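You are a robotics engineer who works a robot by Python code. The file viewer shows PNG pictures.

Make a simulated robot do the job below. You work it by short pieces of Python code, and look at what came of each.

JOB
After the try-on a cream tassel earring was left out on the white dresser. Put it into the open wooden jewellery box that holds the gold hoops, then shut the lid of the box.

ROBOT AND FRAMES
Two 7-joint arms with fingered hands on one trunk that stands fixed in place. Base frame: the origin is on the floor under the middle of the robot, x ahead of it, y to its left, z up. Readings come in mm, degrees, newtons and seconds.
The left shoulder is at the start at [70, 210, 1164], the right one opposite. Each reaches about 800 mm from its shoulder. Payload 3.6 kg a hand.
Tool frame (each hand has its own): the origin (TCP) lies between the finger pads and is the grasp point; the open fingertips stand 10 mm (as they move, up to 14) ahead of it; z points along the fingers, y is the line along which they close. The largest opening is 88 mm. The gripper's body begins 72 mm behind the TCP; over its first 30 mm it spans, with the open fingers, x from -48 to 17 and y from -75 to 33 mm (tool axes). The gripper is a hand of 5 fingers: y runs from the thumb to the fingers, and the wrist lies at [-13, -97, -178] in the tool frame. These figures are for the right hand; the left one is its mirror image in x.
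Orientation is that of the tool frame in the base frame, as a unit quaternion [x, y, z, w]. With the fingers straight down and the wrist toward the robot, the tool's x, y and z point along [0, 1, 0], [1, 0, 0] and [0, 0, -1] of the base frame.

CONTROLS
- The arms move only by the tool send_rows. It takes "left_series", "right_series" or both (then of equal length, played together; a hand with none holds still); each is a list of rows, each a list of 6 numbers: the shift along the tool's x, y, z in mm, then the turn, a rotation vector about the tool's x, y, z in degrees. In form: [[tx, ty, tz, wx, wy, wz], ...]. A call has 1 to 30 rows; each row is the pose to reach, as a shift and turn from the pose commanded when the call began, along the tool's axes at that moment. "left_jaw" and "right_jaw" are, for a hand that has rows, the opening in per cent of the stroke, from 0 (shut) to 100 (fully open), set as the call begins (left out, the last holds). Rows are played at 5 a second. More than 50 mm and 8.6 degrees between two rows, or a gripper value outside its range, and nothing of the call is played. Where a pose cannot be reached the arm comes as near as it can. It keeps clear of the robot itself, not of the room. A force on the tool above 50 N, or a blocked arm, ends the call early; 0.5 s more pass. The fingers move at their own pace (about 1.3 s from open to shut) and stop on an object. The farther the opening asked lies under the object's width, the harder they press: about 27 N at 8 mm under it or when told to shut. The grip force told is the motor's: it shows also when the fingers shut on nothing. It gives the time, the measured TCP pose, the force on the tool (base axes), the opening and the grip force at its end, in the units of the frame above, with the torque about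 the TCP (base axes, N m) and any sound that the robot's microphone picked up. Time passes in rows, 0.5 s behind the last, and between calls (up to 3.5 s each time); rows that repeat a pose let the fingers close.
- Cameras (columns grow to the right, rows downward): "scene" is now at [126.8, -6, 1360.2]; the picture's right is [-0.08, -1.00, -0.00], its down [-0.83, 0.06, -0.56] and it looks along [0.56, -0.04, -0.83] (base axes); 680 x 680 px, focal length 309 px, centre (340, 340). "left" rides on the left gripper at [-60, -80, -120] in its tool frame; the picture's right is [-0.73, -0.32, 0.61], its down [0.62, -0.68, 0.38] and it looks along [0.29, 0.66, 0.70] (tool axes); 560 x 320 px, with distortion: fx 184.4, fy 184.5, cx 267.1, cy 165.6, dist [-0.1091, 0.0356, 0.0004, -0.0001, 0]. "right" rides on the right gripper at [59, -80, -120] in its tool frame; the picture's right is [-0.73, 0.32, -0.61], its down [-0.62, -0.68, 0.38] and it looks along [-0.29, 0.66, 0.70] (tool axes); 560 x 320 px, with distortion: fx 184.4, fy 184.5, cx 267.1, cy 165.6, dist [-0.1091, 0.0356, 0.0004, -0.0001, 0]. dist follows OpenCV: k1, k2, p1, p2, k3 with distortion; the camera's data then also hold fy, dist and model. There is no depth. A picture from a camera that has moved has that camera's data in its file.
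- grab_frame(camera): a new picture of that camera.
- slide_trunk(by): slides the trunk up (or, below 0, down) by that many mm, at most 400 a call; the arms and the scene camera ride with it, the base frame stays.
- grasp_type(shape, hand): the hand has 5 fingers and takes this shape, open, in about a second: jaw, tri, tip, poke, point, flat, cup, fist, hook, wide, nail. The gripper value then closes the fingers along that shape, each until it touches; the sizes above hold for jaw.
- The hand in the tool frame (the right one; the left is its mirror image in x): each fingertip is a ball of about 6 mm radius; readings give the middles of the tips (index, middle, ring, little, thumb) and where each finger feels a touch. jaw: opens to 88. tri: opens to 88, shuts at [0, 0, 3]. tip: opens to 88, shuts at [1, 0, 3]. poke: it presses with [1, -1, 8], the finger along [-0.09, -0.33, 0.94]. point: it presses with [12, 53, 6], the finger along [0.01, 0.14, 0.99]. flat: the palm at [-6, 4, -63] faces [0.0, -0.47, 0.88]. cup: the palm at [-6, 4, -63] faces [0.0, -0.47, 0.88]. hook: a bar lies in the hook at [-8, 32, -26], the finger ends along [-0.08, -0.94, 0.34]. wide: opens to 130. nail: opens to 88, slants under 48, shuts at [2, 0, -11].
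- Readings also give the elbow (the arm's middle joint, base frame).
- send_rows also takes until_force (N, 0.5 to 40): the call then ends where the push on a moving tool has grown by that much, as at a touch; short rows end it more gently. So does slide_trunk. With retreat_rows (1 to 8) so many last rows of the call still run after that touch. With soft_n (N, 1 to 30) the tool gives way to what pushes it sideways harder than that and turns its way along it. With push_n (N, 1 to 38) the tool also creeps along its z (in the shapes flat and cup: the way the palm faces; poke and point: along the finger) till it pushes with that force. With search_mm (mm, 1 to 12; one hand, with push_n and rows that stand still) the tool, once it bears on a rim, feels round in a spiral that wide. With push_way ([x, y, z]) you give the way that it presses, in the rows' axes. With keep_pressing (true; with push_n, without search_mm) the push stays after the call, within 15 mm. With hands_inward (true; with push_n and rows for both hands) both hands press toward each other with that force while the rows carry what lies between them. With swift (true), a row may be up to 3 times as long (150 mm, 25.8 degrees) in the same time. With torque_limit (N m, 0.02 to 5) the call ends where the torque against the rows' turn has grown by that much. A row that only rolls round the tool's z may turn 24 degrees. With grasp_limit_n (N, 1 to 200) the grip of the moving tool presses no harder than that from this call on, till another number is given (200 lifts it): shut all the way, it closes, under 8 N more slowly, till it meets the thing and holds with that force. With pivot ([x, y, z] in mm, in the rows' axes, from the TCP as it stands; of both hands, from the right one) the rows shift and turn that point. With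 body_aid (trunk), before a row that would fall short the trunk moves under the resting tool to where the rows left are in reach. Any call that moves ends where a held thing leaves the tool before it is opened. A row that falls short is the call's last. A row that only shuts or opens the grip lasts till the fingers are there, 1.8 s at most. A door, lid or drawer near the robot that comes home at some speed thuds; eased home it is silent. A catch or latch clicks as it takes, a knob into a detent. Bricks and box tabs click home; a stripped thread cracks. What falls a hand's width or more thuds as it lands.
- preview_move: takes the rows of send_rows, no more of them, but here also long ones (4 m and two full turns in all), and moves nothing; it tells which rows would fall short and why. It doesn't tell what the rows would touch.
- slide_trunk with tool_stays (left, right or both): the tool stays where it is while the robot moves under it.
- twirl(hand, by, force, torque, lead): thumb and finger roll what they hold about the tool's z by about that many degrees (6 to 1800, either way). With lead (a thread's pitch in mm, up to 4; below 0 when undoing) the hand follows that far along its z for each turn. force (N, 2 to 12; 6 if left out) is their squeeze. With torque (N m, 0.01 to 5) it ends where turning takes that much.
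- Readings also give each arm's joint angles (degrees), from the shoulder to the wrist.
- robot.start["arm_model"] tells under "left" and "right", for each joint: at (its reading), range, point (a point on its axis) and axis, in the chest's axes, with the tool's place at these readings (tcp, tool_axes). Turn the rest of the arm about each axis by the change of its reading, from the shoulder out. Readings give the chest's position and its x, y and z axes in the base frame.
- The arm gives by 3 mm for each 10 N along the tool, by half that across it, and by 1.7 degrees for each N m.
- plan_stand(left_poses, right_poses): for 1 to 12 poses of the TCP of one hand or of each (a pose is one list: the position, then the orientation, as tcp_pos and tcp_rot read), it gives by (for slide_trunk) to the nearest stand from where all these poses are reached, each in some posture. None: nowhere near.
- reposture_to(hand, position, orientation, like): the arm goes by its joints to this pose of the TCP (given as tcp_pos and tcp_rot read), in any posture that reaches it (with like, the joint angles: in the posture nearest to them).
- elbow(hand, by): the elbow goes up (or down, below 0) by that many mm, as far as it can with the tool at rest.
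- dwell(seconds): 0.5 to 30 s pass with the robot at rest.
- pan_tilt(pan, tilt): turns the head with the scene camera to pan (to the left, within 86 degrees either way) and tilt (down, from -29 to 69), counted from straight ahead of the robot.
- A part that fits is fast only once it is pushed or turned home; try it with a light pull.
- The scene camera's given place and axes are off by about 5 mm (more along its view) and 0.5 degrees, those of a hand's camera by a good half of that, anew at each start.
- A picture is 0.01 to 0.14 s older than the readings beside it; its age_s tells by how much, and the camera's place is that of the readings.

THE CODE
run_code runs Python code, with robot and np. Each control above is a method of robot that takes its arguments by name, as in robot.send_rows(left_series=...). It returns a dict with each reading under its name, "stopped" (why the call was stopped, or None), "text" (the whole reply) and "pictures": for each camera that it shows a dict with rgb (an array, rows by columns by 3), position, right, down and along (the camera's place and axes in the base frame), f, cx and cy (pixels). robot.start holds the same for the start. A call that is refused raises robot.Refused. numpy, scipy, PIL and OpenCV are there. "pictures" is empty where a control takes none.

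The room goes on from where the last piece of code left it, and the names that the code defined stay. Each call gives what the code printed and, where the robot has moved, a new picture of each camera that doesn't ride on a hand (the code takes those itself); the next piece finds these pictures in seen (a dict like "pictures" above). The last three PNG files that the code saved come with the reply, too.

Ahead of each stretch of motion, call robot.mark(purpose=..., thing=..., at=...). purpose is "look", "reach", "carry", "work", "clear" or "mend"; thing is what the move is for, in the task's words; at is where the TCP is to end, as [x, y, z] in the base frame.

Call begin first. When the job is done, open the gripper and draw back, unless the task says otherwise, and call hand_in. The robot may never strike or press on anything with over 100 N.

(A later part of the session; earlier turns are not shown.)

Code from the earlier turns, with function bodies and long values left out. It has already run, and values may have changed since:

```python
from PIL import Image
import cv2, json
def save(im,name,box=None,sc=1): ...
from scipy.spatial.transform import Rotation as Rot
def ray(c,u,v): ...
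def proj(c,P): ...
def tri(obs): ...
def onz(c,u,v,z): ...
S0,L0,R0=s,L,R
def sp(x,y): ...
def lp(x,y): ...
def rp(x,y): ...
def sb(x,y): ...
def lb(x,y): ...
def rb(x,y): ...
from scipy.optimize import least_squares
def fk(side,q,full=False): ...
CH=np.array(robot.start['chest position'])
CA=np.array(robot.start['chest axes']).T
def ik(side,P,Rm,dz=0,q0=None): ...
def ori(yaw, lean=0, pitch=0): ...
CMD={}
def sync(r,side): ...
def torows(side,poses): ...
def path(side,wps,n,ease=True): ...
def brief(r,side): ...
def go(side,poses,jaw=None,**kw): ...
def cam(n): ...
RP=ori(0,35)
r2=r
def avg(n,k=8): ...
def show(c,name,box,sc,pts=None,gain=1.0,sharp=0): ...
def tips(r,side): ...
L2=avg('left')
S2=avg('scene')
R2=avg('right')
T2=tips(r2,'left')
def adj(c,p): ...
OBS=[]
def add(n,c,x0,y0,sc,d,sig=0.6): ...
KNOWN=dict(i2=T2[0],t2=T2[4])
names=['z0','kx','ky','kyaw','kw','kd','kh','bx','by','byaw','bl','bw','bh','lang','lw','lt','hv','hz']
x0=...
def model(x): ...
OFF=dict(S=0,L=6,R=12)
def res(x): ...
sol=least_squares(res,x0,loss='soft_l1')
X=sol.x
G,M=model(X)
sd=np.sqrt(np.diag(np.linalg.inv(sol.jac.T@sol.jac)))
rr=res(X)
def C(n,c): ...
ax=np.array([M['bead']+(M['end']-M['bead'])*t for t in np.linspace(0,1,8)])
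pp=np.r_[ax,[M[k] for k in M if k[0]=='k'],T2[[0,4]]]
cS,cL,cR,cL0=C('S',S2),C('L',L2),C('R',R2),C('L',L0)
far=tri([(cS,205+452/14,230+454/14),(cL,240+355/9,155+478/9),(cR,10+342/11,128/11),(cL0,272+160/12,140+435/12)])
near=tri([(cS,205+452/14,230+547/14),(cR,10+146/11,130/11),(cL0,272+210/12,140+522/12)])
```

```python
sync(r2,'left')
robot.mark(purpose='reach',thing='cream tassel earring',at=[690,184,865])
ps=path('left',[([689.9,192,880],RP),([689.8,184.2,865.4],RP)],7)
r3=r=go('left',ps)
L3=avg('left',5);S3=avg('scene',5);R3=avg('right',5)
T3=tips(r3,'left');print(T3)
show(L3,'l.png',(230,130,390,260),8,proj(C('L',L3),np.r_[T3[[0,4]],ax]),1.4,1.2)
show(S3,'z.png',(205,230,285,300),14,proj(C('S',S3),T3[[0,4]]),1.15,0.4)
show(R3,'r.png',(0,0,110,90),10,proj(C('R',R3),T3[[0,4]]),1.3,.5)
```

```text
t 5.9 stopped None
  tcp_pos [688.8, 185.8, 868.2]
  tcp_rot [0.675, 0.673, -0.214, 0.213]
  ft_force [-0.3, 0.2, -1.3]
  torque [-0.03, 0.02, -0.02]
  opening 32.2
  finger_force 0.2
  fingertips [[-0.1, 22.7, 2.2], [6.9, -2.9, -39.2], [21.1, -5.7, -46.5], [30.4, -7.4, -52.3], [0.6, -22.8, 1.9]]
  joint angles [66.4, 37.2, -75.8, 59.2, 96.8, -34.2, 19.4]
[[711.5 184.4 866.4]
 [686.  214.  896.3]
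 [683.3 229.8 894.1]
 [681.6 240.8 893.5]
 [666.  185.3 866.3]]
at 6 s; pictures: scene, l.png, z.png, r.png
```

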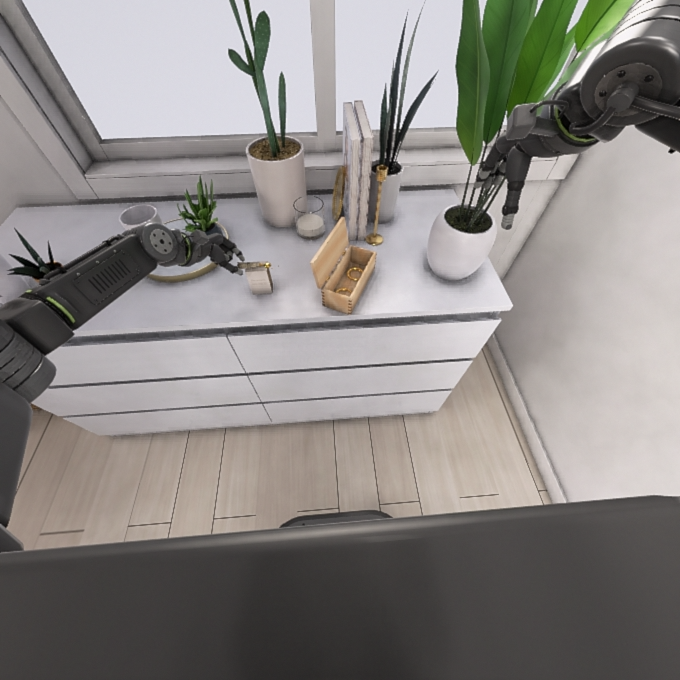

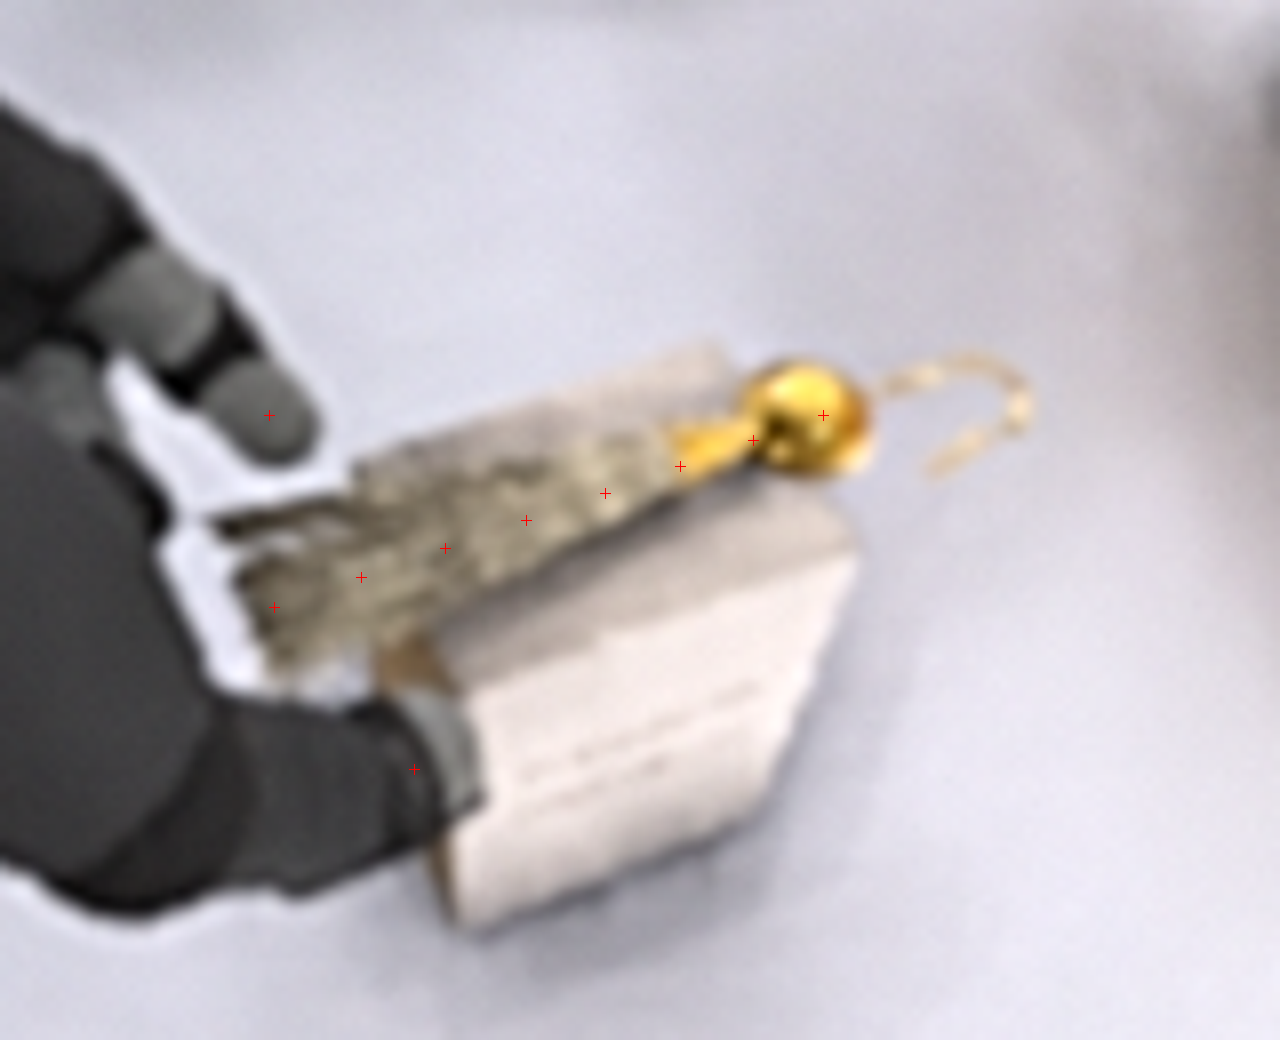

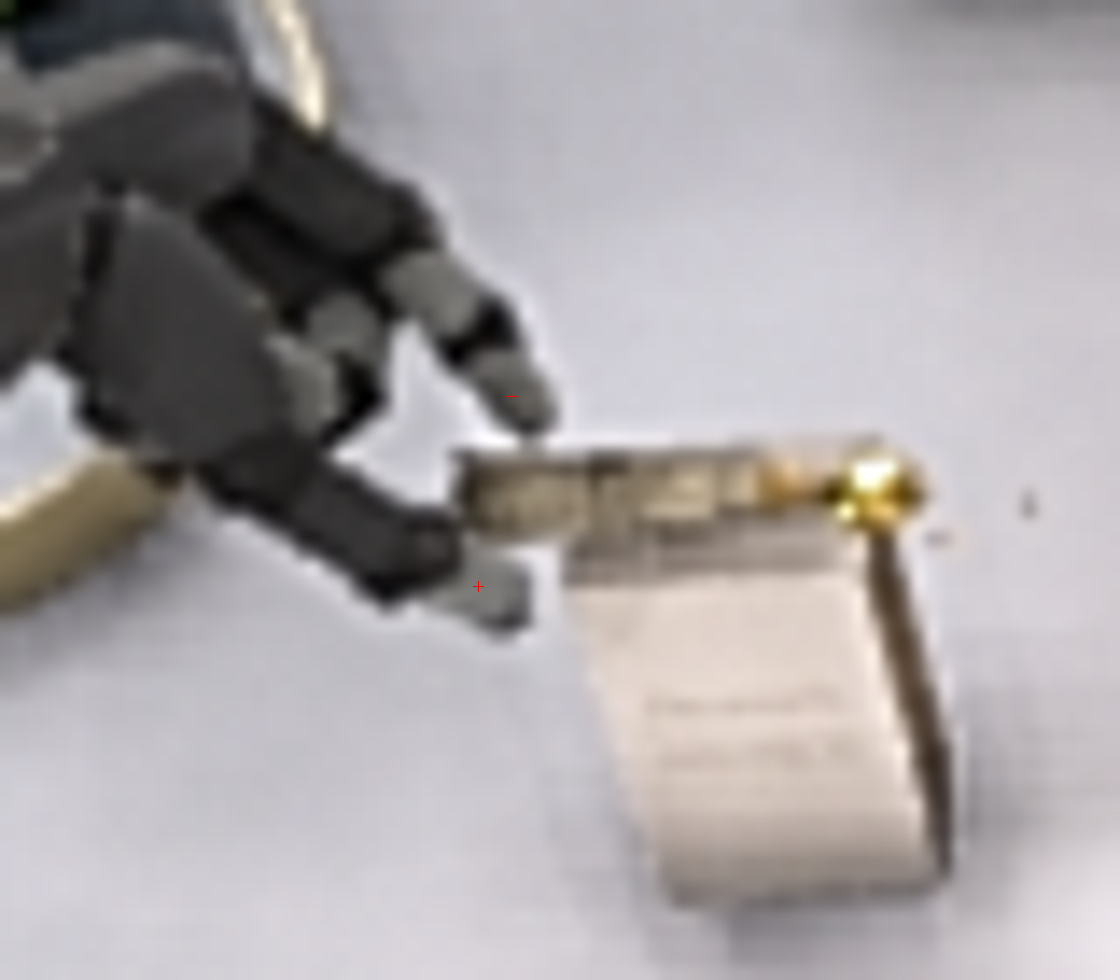

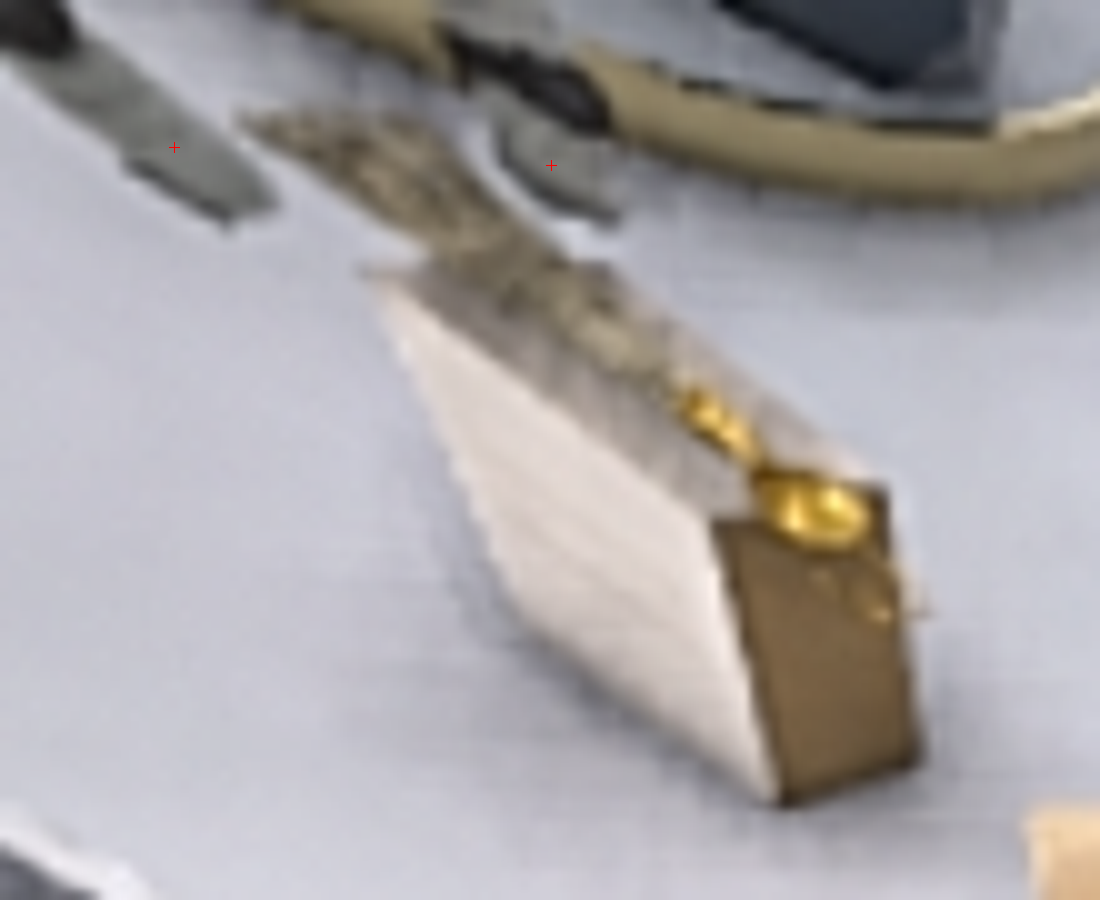

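```python
M['far']=far[0];M['near']=near[0]
o3=dict(bead=(806,418,.4),kFR=(858,552,.6),kFL=(470,700,.8),kBL=(358,468,.8),kBR=(718,340,.8),kfl=(462,935,.7),kfr=(768,805,1.2),far=(205,522,1),near=(282,690,1))
def f(p):
    c=C('L',L3);c=dict(c);c['position']=c['position']+p[:3];c=adj(c,np.r_[0,0,0,p[3:]])
    return np.r_[np.concatenate([(proj(c,M[k])[0]-[230+v[0]/8,130+v[1]/8])/v[2] for k,v in o3.items()]),p[:3]/2,p[3:]/0.15]
s_=least_squares(f,np.zeros(6));print(np.round(s_.x,2).tolist(),s_.fun)
print('tips by wrist cam',T3[[0,4]]+s_.x[:3])
print('tips tri',tri([(C('S',S3),205+520/14,230+402/14),(C('R',R3),555/10,168/10),(C('L',L3),230+274/8,130+418/8)]),tri([(C('S',S3),205+488/14,230+592/14),(C('R',R3),195/10,168/10)]))
```

```text
[-0.58, -1.94, 0.19, 0.02, -0.01, 0.03] [ 0.3  0.1  1.  -1.1 -1.1  0.  -0.5  0.2  0.1  0.8 -1.1 -0.7 -1.5  0.5
  0.4  0.3  1.5  0.4 -0.3 -1.   0.1  0.1 -0.1  0.2]
tips by wrist cam [[710.9 182.4 866.6]
 [665.4 183.3 866.5]]
tips tri (array([711.4, 183.7, 865.9]), [[-0.2, -0.2], [0.2, 0.4], [0.2, -0.0]]) (array([666.2, 184.1, 864.7]), [[0.0, 0.0], [-0.0, -0.1]])
at 6 s; pictures: none, as the robot has not moved
```

```python
P=CMD['left'][0]+[1.3,0,-2.8]
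r=go('left',[(P,RP)])
r4=r=go('left',[(P,RP)],jaw=0,grasp_limit_n=7)
print(r['text'][:900])
L4=avg('left',4);S4=avg('scene',4);R4=avg('right',4)
T4=tips(r4,'left');print(T4)
show(L4,'l.png',(230,130,390,260),8,None,1.4,1.2)
show(S4,'z.png',(205,230,285,300),14,None,1.15,0.4)
show(R4,'r.png',(0,0,110,90),10,None,1.3,.5)
```

```text
t 6.5 stopped None
  tcp_pos [690.0, 184.1, 865.7]
  tcp_rot [0.674, 0.674, -0.215, 0.212]
  ft_force [0.2, 0.4, 0.2]
  torque [0.0, 0.05, 0.01]
  opening 32.2
  finger_force 0.1
  fingertips [[-0.1, 22.7, 2.2], [6.9, -2.9, -39.2], [21.1, -5.7, -46.5], [30.4, -7.4, -52.3], [0.6, -22.8, 1.9]]
  joint angles [66.1, 36.7, -75.5, 58.2, 97.2, -34.1, 18.5]
t 8.2 stopped None
  tcp_pos [690.1, 183.8, 865.8]
  tcp_rot [0.675, 0.673, -0.214, 0.213]
  ft_force [-0.3, -0.7, 0.8]
  torque [0.01, 0.02, 0.01]
  opening 15.9
  finger_force 6.0
  fingertips [[-0.7, 13.8, 3.3], [6.8, -2.3, -45.9], [20.4, -5.8, -50.9], [30.8, -6.3, -56.3], [-0.2, -13.7, 3.1]]
  joint angles [66.1, 36.7, -75.5, 58.2, 97.1, -34.1, 18.5]
  left_touch [[0.8, 10.9, 2.1], None, None, None, [1.7, -8.7, 4.1]]
time_s: 8.2
left_tcp_pos: [690.1, 183.8, 865.8]
left_tcp_rot: [0.675, 0.673, -0.214, 0.213]
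left_ft_force: [-0.3, -0.7, 0.8]
left_mean force: [-0.15, -0.08, 0.05]
left_torque: [0.01, 0.02, 0.01]
left_opening: 15.9
left_finger_force: 6.0
left_shape: tip
left_fingertips: [[-0.7, 13.8, 3.3], [6.8, -2.3, -45.9], [20.4, -5.8, -50.9], [30.8, -6.3, -56.3], [-0.2, -13.7, 3.1]]
left_touch: [[0.8, 10.9, 2.1], -, -, -, [1.7, -8.7, 4.1]]
left_joint angles: [66.1, 36.7, -75.5, 58.2, 97.1, -34.1, 18.5]
left_elbow: [311.3, 370.7, 1063.4]
right_tcp_pos: [510.3, -250.8, 1112.9]
right_tcp_rot: [0.708, 0.706, 0.0, -0.001]
right_ft_force: [0.2, 0.1, -0.5]
right_mean force: [0.03, -0.05, 0.19]
right_torque: [-0.01, -0.01, -0.02]
right_opening: 87.5
right_finger_force: 0.1
right_shape: jaw
right_fingertips: [[5.1, 48.4, 1.7], [-8.9, 50.2, 2.8], [-22.5, 50.3, -0.7], [-36.6, 47.4, -16.2], [0.2, -50.1, 0.1]]
rig
[[703.9 181.3 863.5]
 [687.9 215.8 899.4]
 [684.5 229.8 895.7]
 [684.  241.4 894.1]
 [676.4 181.9 863.4]]
at 8 s; pictures: scene, l.png, z.png, r.png
```

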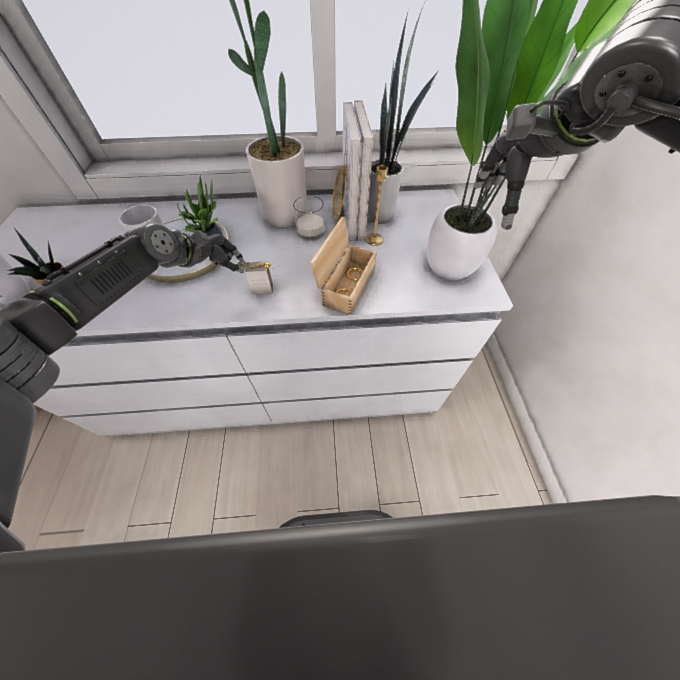

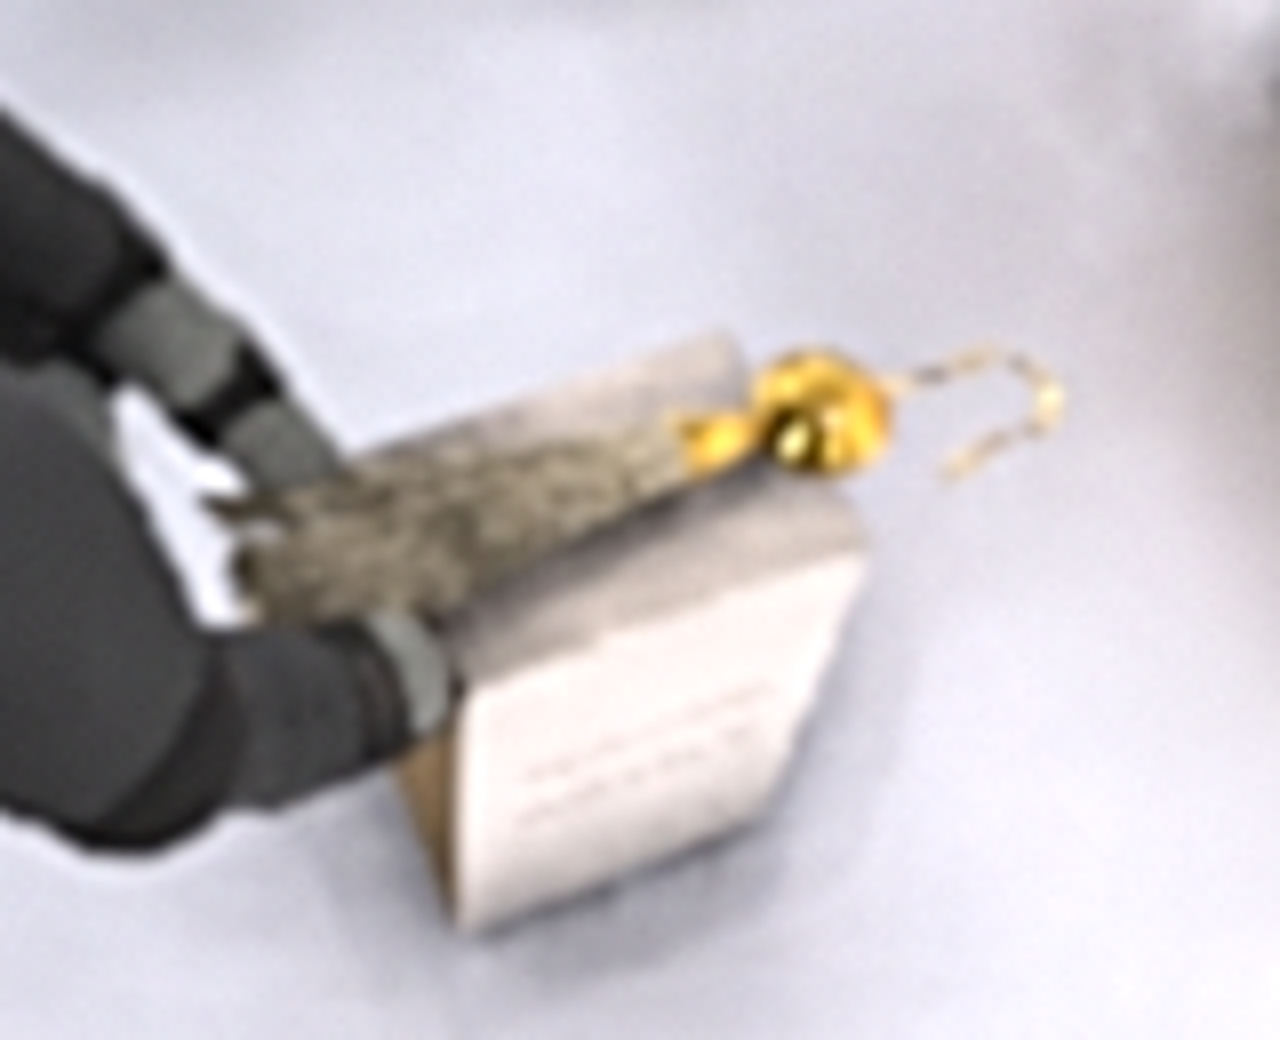

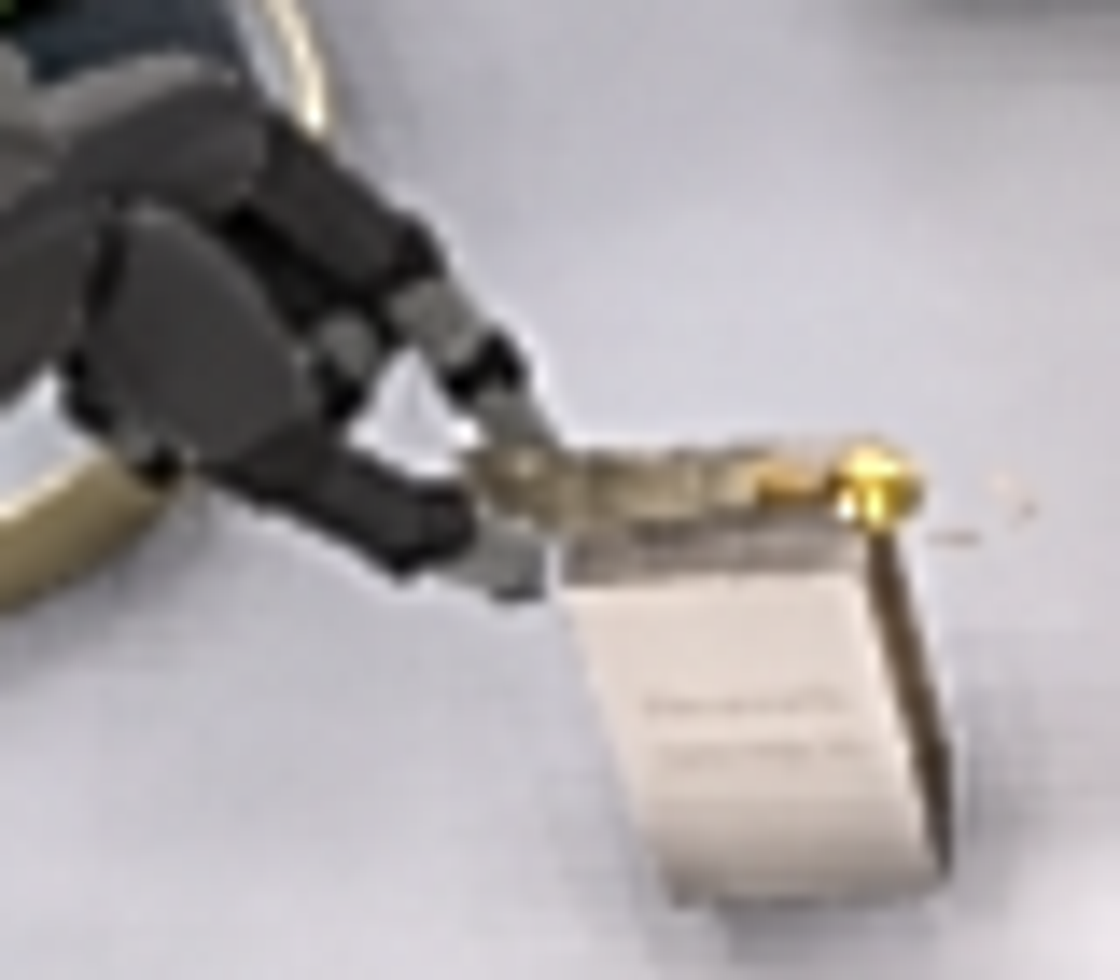

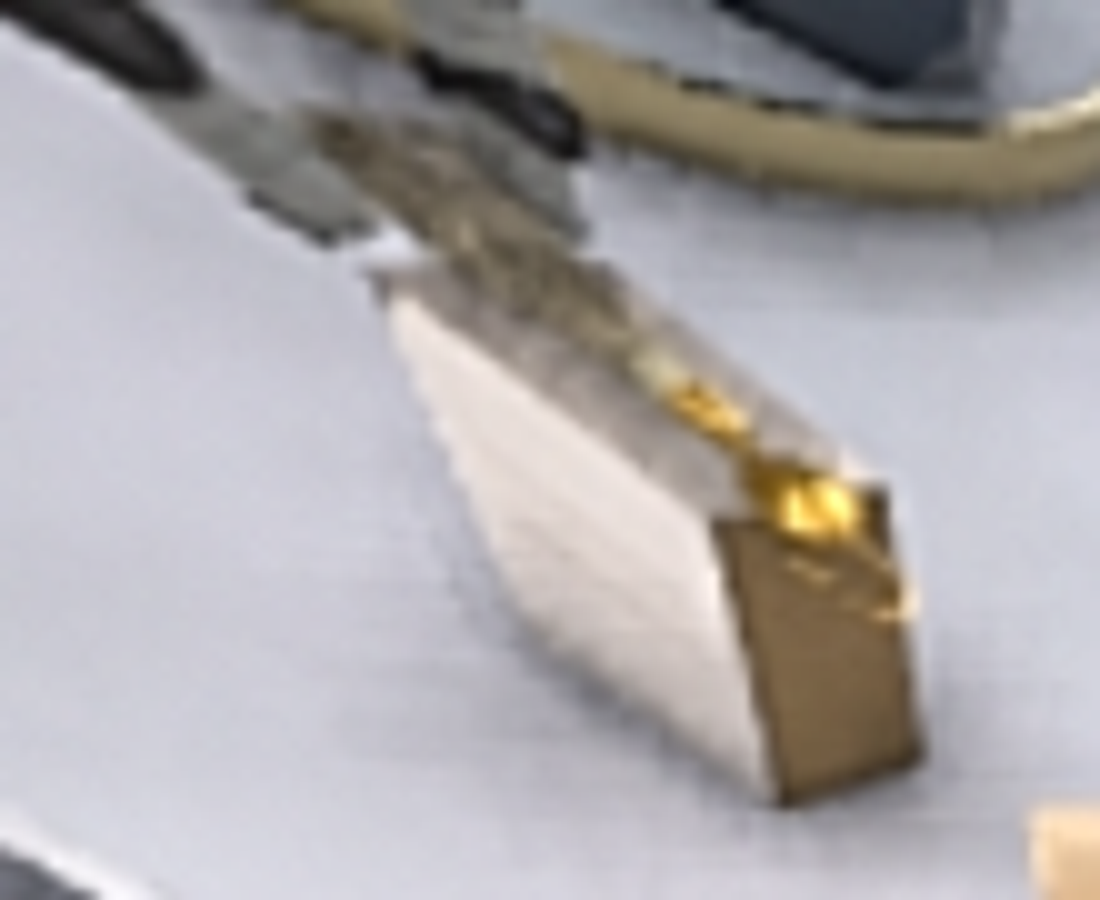

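```python
robot.mark(purpose='carry',thing='cream tassel earring',at=[690,184,910])
P=CMD['left'][0]
r5=r=go('left',[(P+[0,0,h],RP) for h in (3,8,16,26,36,44)])
L5=avg('left',4);S5=avg('scene',4);R5=avg('right',4)
show(L5,'l.png',(230,130,390,260),8,None,1.4,1.2)
show(S5,'z.png',(195,215,285,300),12,None,1.15,0.4)
show(R5,'r.png',(0,0,110,90),10,None,1.3,.5)
```

```text
t 9.6 stopped stopped in row 5 (left hand): the held thing left the tool; the commanded pose is now the measured one
  tcp_pos [689.5, 183.8, 879.2]
  tcp_rot [0.675, 0.674, -0.215, 0.212]
  ft_force [0.3, 0.3, 0.0]
  torque [-0.04, 0.0, 0.0]
  opening 2.7
  finger_force 0.1
  fingertips [[-1.3, 8.4, 3.4], [8.6, -2.8, -38.9], [21.2, -5.6, -46.5], [30.2, -6.6, -52.1], [-0.7, -6.2, 3.0]]
  joint angles [68.4, 37.7, -77.9, 59.8, 97.9, -34.1, 20.4]
at 10 s; pictures: scene, l.png, z.png, r.png
```

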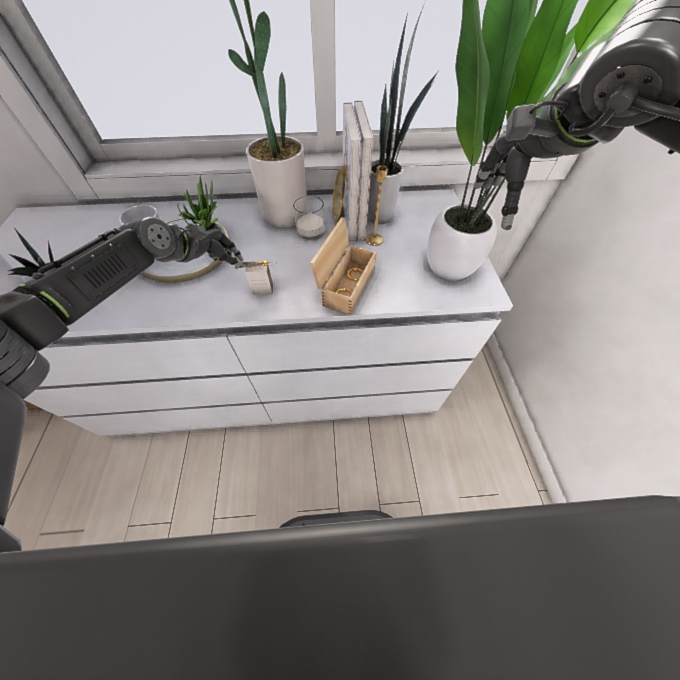

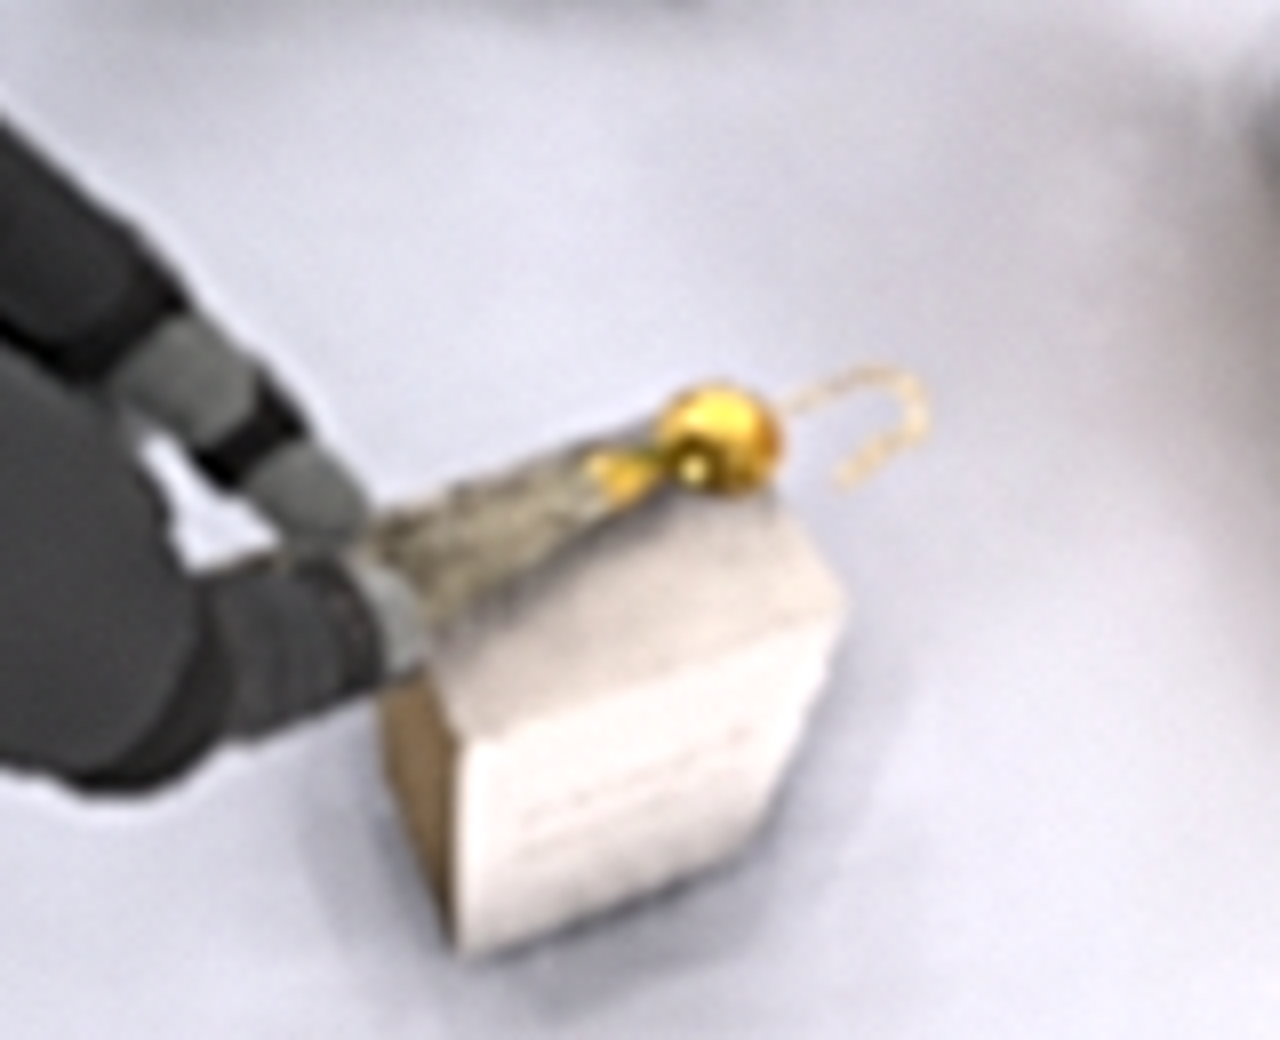

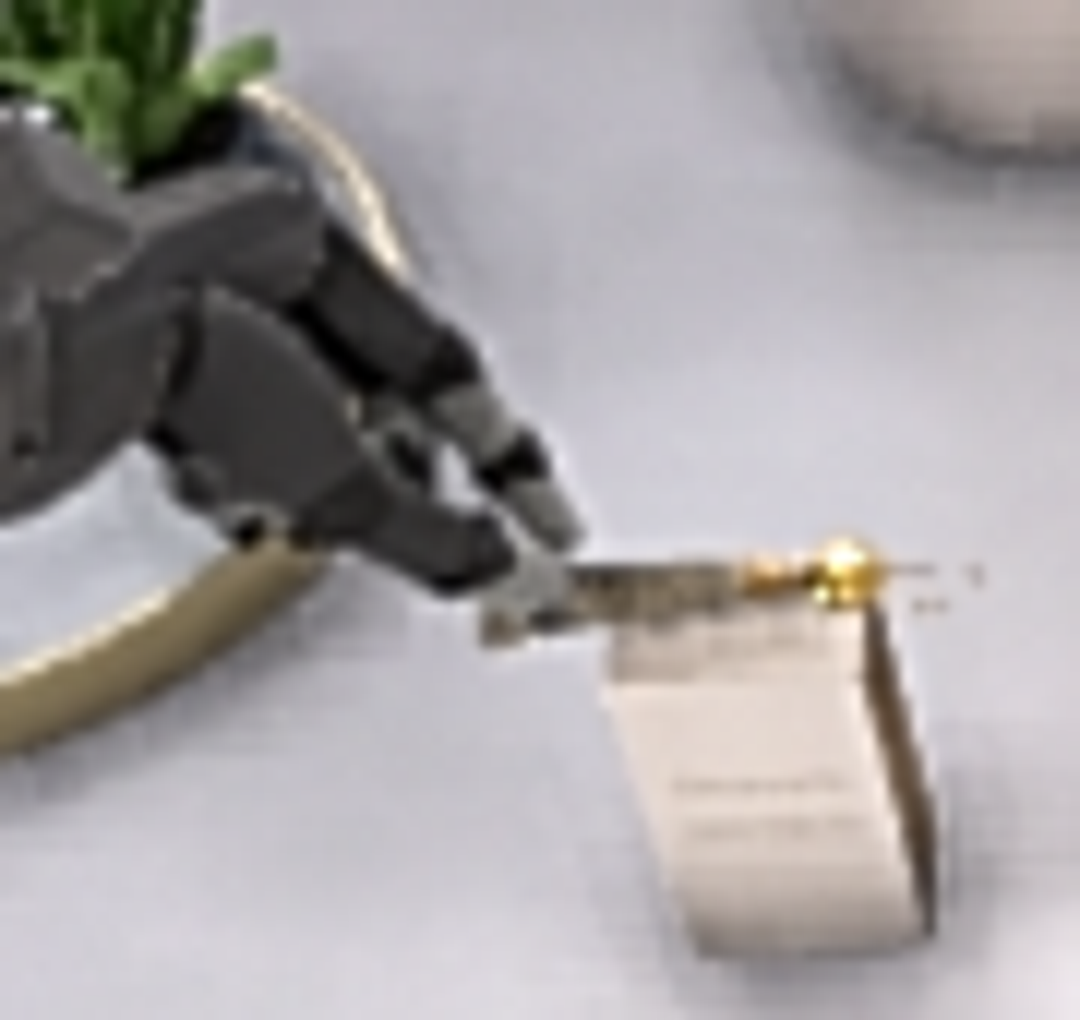

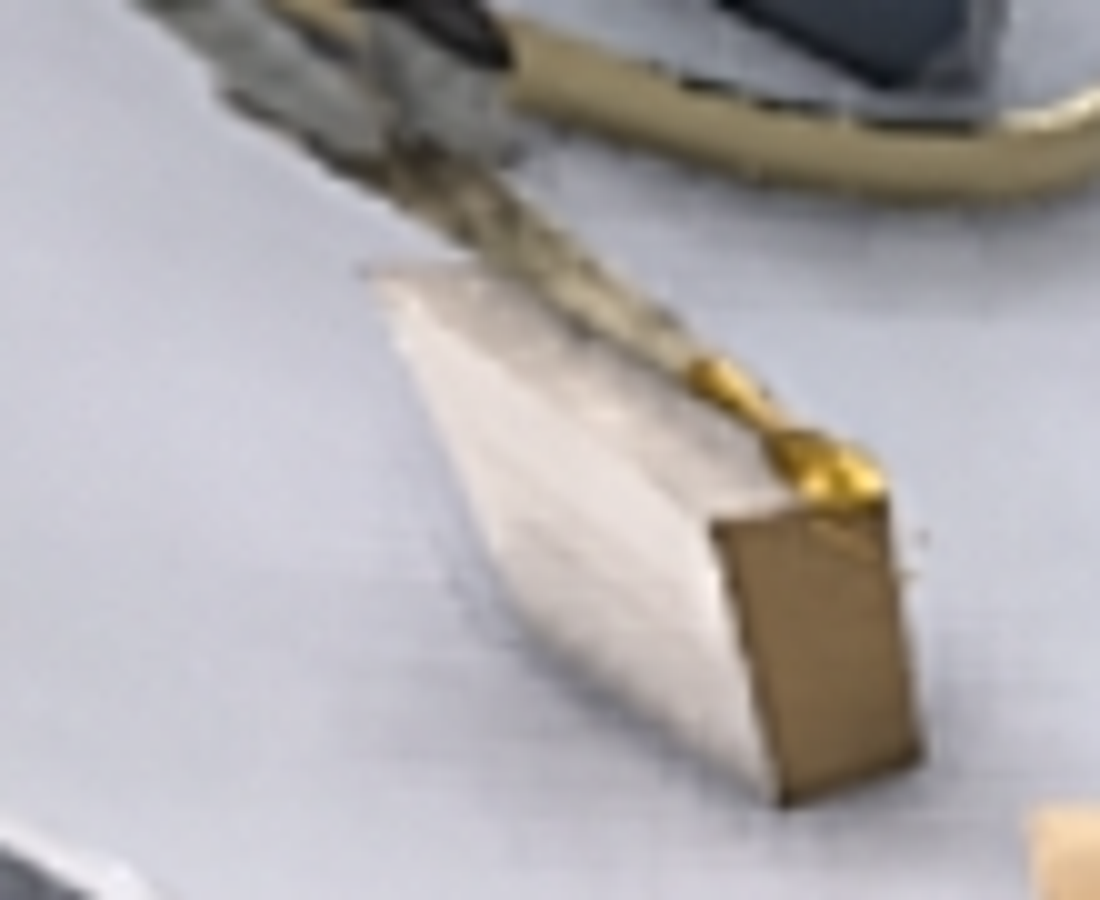

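```python
cS,cL,cR=C('S',S5),C('L',L5),C('R',R5)
print('block chk',(proj(cL,[M['kFR'],M['kFL'],M['kfl']])-[230,130])*8,(proj(cS,[M['kFR'],M['kFL'],M['kfl']])-[195,215])*12)
print('bead',tri([(cL,230+720/8,130+438/8),(cS,195+845/12,215+575/12),(cR,83.3,47.2)]))
print('cap',tri([(cL,230+618/8,130+475/8),(cS,195+760/12,215+578/12),(cR,72.2,38.8)]))
for z in (862,864):
    print(z,'near corner',onz(cS,195+482/12,215+647/12,z),'mid',onz(cS,195+640/12,215+592/12,z),onz(cL,230+450/8,130+550/8,z),onz(cR,47,22.0,z))
def ori2(yaw,lean,roll):
    return Rot.from_euler('z',yaw,degrees=True).as_matrix()@Rot.from_euler('y',-roll,degrees=True).as_matrix()@ori(0,lean)
for lean,roll in ((25,62),(30,60),(20,65)):
    Rg=ori2(0,lean,roll);Pg=np.array([694,185,863.])
    print(lean,roll,'wrist',Pg+Rg@[13,-97,-178],'body',Pg+Rg@[48,-75,-72],'cam',Pg+Rg@[-60,-80,-120])
    q,e=ik('left',Pg,Rg,0,r5['left_joint angles']);print(q,e,[CH+CA@p for p in fk('left',q,True)[2]][3])
    pv=path('left',[([688,205,880],ori2(0,32,roll*.4)),([684,213,866],Rg)],12)
    print(robot.preview_move(left_series=torows('left',pv+[(Pg,Rg),(Pg+[0,0,90],Rg),([657,-60,950],ori(58,27)),([657,-60,815],ori(58,27))]))['text'])
```

```text
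block chk [[861.1 603.4]
 [481.2 750.5]
 [467.9 958.2]] [[857.3 671. ]
 [604.2 684.3]
 [695.3 948.2]]
bead (array([700.4, 129.5, 859.1]), [[0.0, 0.2], [-0.0, -0.0], [0.1, 0.0]])
cap (array([697.9, 145.5, 862.3]), [[0.2, 0.8], [-0.1, -0.2], [0.4, 0.1]])
862 near corner [682.1 197.6 862. ] mid [695.2 168.4 862. ] [697.  168.3 862. ] [693.2 179.1 862. ]
864 near corner [679.9 196.8 864. ] mid [693.  167.7 864. ] [695.9 168.8 864. ] [691.8 177.1 864. ]
25 62 wrist [510.9 272.  850.5] body [619.1 258.9 817.9] cam [538.  181.3 855.3]
[ 47.1  35.4 -74.7  61.   75.1  37.3   1.5] 0.00014841398734871512 [270.1 364.6 988.4]
left hand would fall short: row 15, 16 (row 15: the arm would meet the robot's body; short by 44.0 mm and 15.0 degrees; another posture of the arm reaches the last pose; with body_aid the robot looks for a place from which the rows are in reach)
left fingertips at the last pose, as now bent (base frame): [[663.0, -54.0, 811.0], [634.0, -49.0, 844.0], [620.0, -43.0, 846.0], [611.0, -39.0, 846.0], [654.0, -66.0, 811.0]]
30 60 wrist [517.6 285.3 852.8] body [623.3 262.6 817.2] cam [538.  193.  860.7]
[ 50.7  35.9 -80.5  58.4  71.   38.3  13.2] 0.00018785358698300035 [278.  366.5 999.8]
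left hand would fall short: row 15, 16 (row 15: the arm would meet the robot's body; short by 43.0 mm and 14.0 degrees; another posture of the arm reaches the last pose; with body_aid the robot looks for a place from which the rows are in reach)
left fingertips at the last pose, as now bent (base frame): [[663.0, -54.0, 811.0], [634.0, -49.0, 844.0], [620.0, -43.0, 846.0], [611.0, -39.0, 846.0], [654.0, -66.0, 811.0]]
20 65 wrist [505.4 258.1 843.9] body [615.9 254.7 816.7] cam [539.4 169.7 846.8]
[ 44.   33.8 -70.5  61.9  78.2  39.1  -8.6] 0.0001459304199620806 [264.5 357.6 976.6]
left hand would fall short: row 15, 16 (row 15: the arm would meet the robot's body; short by 45.0 mm and 15.0 degrees; another posture of the arm reaches the last pose; with body_aid the robot looks for a place from which the rows are in reach)
left fingertips at the last pose, as now bent (base frame): [[663.0, -54.0, 811.0], [634.0, -49.0, 844.0], [620.0, -43.0, 846.0], [611.0, -39.0, 846.0], [654.0, -66.0, 811.0]]
at 10 s; pictures: scene
```

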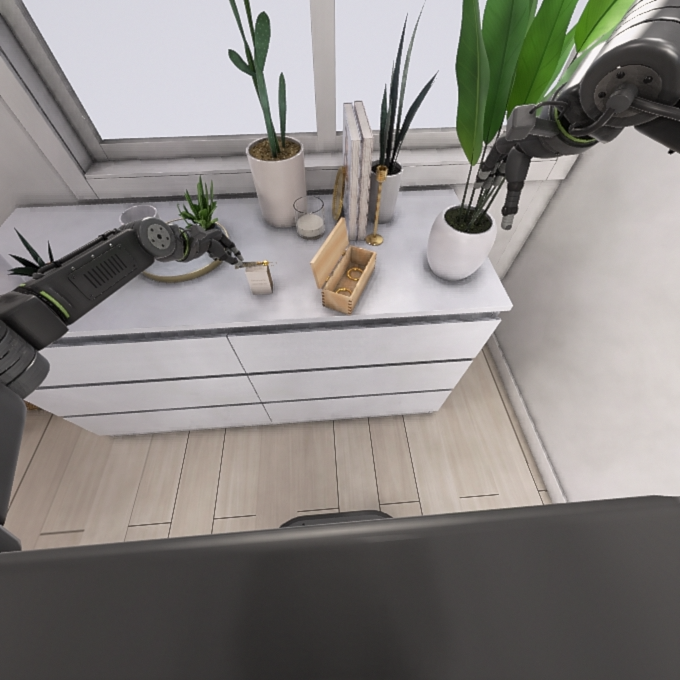

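```python
Rg=ori2(6.6,30,60);Pg=np.array([692.5,187.5,864.])
pv=path('left',[([688,205,881],ori2(2,33,22)),([685,214,866],Rg)],10)
def pvw(ps):
    t=robot.preview_move(left_series=torows('left',ps))['text'];return t.split('\n')[0]
for yaw,lean,roll in ((58,27,0),(52,30,0),(55,35,0),(48,30,0),(60,40,0),(50,38,0),(52,30,-10),(58,30,-15)):
    Rb=ori2(yaw,lean,roll)
    print(yaw,lean,roll,pvw(pv+[(Pg,Rg),(Pg+[0,0,30],Rg),([685,150,945],ori2(15,30,30)),([670,50,955],ori2(35,30,5)),([657,-60,945],Rb),([657,-60,880],Rb),([657,-60,815],Rb)]))
print(robot.plan_stand(left_poses=[list(Pg)+list(Rot.from_matrix(Rg).as_quat()),[657,-60,945]+list(Rot.from_matrix(ori(58,27)).as_quat()),[657,-60,815]+list(Rot.from_matrix(ori(58,27)).as_quat())]))
```

```text
58 27 0 left hand would fall short: row 15, 16, 17 (row 15: the arm would meet the robot's body; short by 77.0 mm and 17.0 degrees; another posture of the arm reaches the last pose; with body_aid the robot looks for a place from which the rows are in reach)
52 30 0 left hand would fall short: row 15, 16 (row 15: the arm would meet the robot's body; short by 60.0 mm and 10.0 degrees; another posture of the arm reaches the last pose; with body_aid the robot looks for a place from which the rows are in reach)
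55 35 0 left hand would fall short: row 15, 16 (row 15: the arm would meet the robot's body; short by 48.0 mm and 9.0 degrees; another posture of the arm reaches the last pose; with body_aid the robot looks for a place from which the rows are in reach)
48 30 0 left hand would fall short: row 15, 16 (row 15: the arm would meet the robot's body; short by 52.0 mm and 7.0 degrees; another posture of the arm reaches the last pose; with body_aid the robot looks for a place from which the rows are in reach)
60 40 0 left hand would fall short: row 15, 16 (row 15: the arm would meet the robot's body; short by 38.0 mm and 10.0 degrees; another posture of the arm reaches the last pose; with body_aid the robot looks for a place from which the rows are in reach)
50 38 0 every row is in reach
52 30 -10 left hand would fall short: row 15, 16 (row 15: the arm would meet the robot's body; short by 76.0 mm and 16.0 degrees; another posture of the arm reaches the last pose; with body_aid the robot looks for a place from which the rows are in reach)
58 30 -15 left hand would fall short: row 15, 16, 17 (row 15: the arm would meet the robot's body; short by 83.0 mm and 22.0 degrees; another posture of the arm reaches the last pose; with body_aid the robot looks for a place from which the rows are in reach)
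{'stopped': None, 'text': 'by: -100.0', 'by': -100.0, 'pictures': {}}
at 10 s; pictures: scene
```

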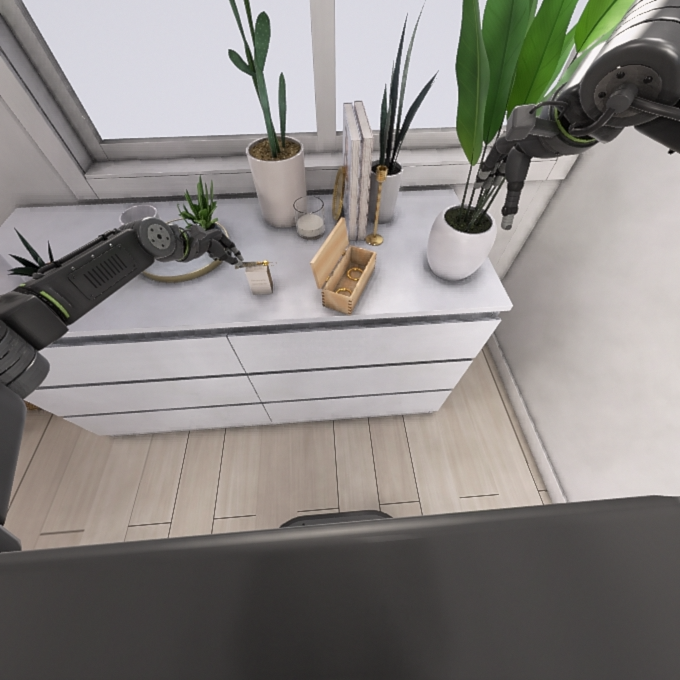

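```python
U=np.array([np.cos(np.radians(G['byaw'])),np.sin(np.radians(G['byaw'])),0]);V=np.array([-U[1],U[0],0]);BC=np.array([G['bx'],G['by'],0])
def bp(u,v,z): return BC+u*U+v*V+[0,0,z]
print(bp(-20,0,815))
pv=[([688,205,881],ori2(2,33,22)),([685,214,866],Rg),(Pg,Rg),(Pg+[0,0,30],Rg)]
for yaw,lean,roll in ((60,30,0),(55,30,0),(50,30,0),(55,35,0),(55,30,10)):
    Rb=ori2(yaw,lean,roll)
    print(yaw,lean,roll,'A',pvw(pv+[([640,150,920],ori2(25,30,15)),([590,50,915],ori2(45,30,0)),(bp(-100,-5,890),Rb),(bp(-30,-3,860),Rb),(bp(-22,0,815),Rb)])[:150])
    print(yaw,lean,roll,'B',pvw(pv+[([690,180,945],ori2(10,25,0)),([680,80,950],ori2(30,25,0)),(bp(-30,-3,935),ori2(45,35,0)),(bp(-25,-3,870),ori2(50,33,0)),(bp(-22,0,815),Rb)])[:150])
```

```text
[663.6 -62.9 815. ]
60 30 0 A left hand would fall short: row 6, 7, 8, 9 (row 6: the arm would meet the robot's body; short by 29.0 mm and 7.0 degrees; another posture of the arm r
60 30 0 B every row is in reach
55 30 0 A left hand would fall short: row 6, 7, 8 (row 6: the arm would meet the robot's body; short by 29.0 mm and 7.0 degrees; another posture of the arm reac
55 30 0 B every row is in reach
50 30 0 A left hand would fall short: row 6, 7, 8 (row 6: the arm would meet the robot's body; short by 29.0 mm and 7.0 degrees; another posture of the arm reac
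50 30 0 B every row is in reach
55 35 0 A left hand would fall short: row 6, 7, 8 (row 6: the arm would meet the robot's body; short by 29.0 mm and 7.0 degrees; another posture of the arm reac
55 35 0 B every row is in reach
55 30 10 A left hand would fall short: row 6, 7, 8, 9 (row 6: the arm would meet the robot's body; short by 29.0 mm and 7.0 degrees; another posture of the arm r
55 30 10 B every row is in reach
at 10 s; pictures: scene
```

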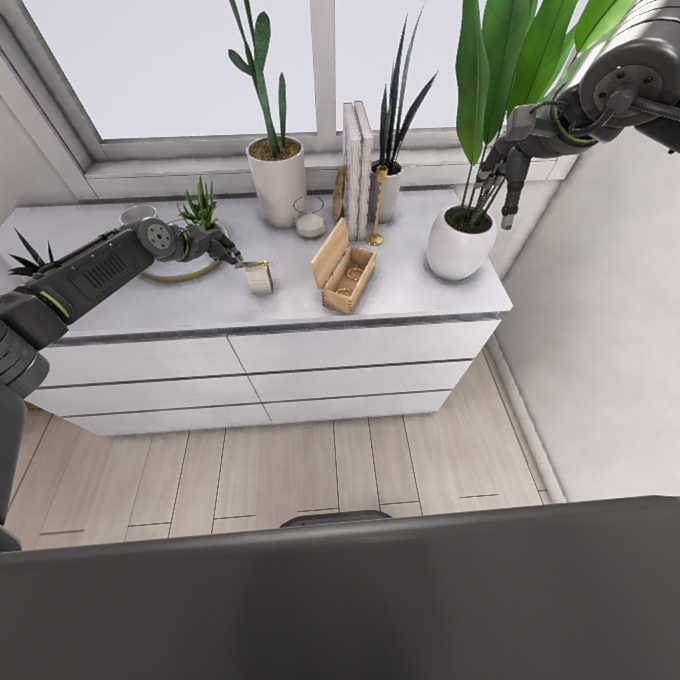

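```python
Rg=ori2(6.6,33,60)
robot.mark(purpose='mend',thing='cream tassel earring',at=[685,216,866])
ps=path('left',[([688,205,883],ori2(2,34,18)),([685,216,866],Rg)],12)
print(pvw(ps))
r6=r=go('left',ps,jaw=34)
L6=avg('left',4);S6=avg('scene',4);R6=avg('right',4)
T6=tips(r6,'left');print(T6)
show(L6,'l.png',(230,120,390,260),8,proj(C('L',L6),np.r_[T6[[0,4]],[M[k] for k in ('kFL','kFR','kBL','kBR')]]),1.4,1.2)
show(S6,'z.png',(195,215,285,300),12,proj(C('S',S6),T6[[0,4]]),1.15,0.4)
show(R6,'r.png',(0,0,110,90),10,None,1.3,.5)
```

```text
every row is in reach
t 12.7 stopped None
  tcp_pos [685.1, 216.2, 864.1]
  tcp_rot [0.658, 0.526, 0.195, 0.502]
  ft_force [0.1, -0.4, -0.2]
  torque [0.0, -0.02, 0.0]
  opening 28.9
  finger_force 0.0
  fingertips [[0.2, 20.9, 3.7], [8.6, -2.8, -38.9], [21.2, -5.6, -46.5], [30.2, -6.6, -52.1], [-0.3, -22.7, 3.5]]
  joint angles [30.5, 32.2, -40.4, 63.8, 34.3, 25.2, 26.0]
[[698.5 215.9 880.6]
 [656.4 241.4 875.7]
 [653.7 255.9 873. ]
 [652.1 266.4 872.1]
 [676.5 213.  843.1]]
at 13 s; pictures: scene, l.png, z.png, r.png
```

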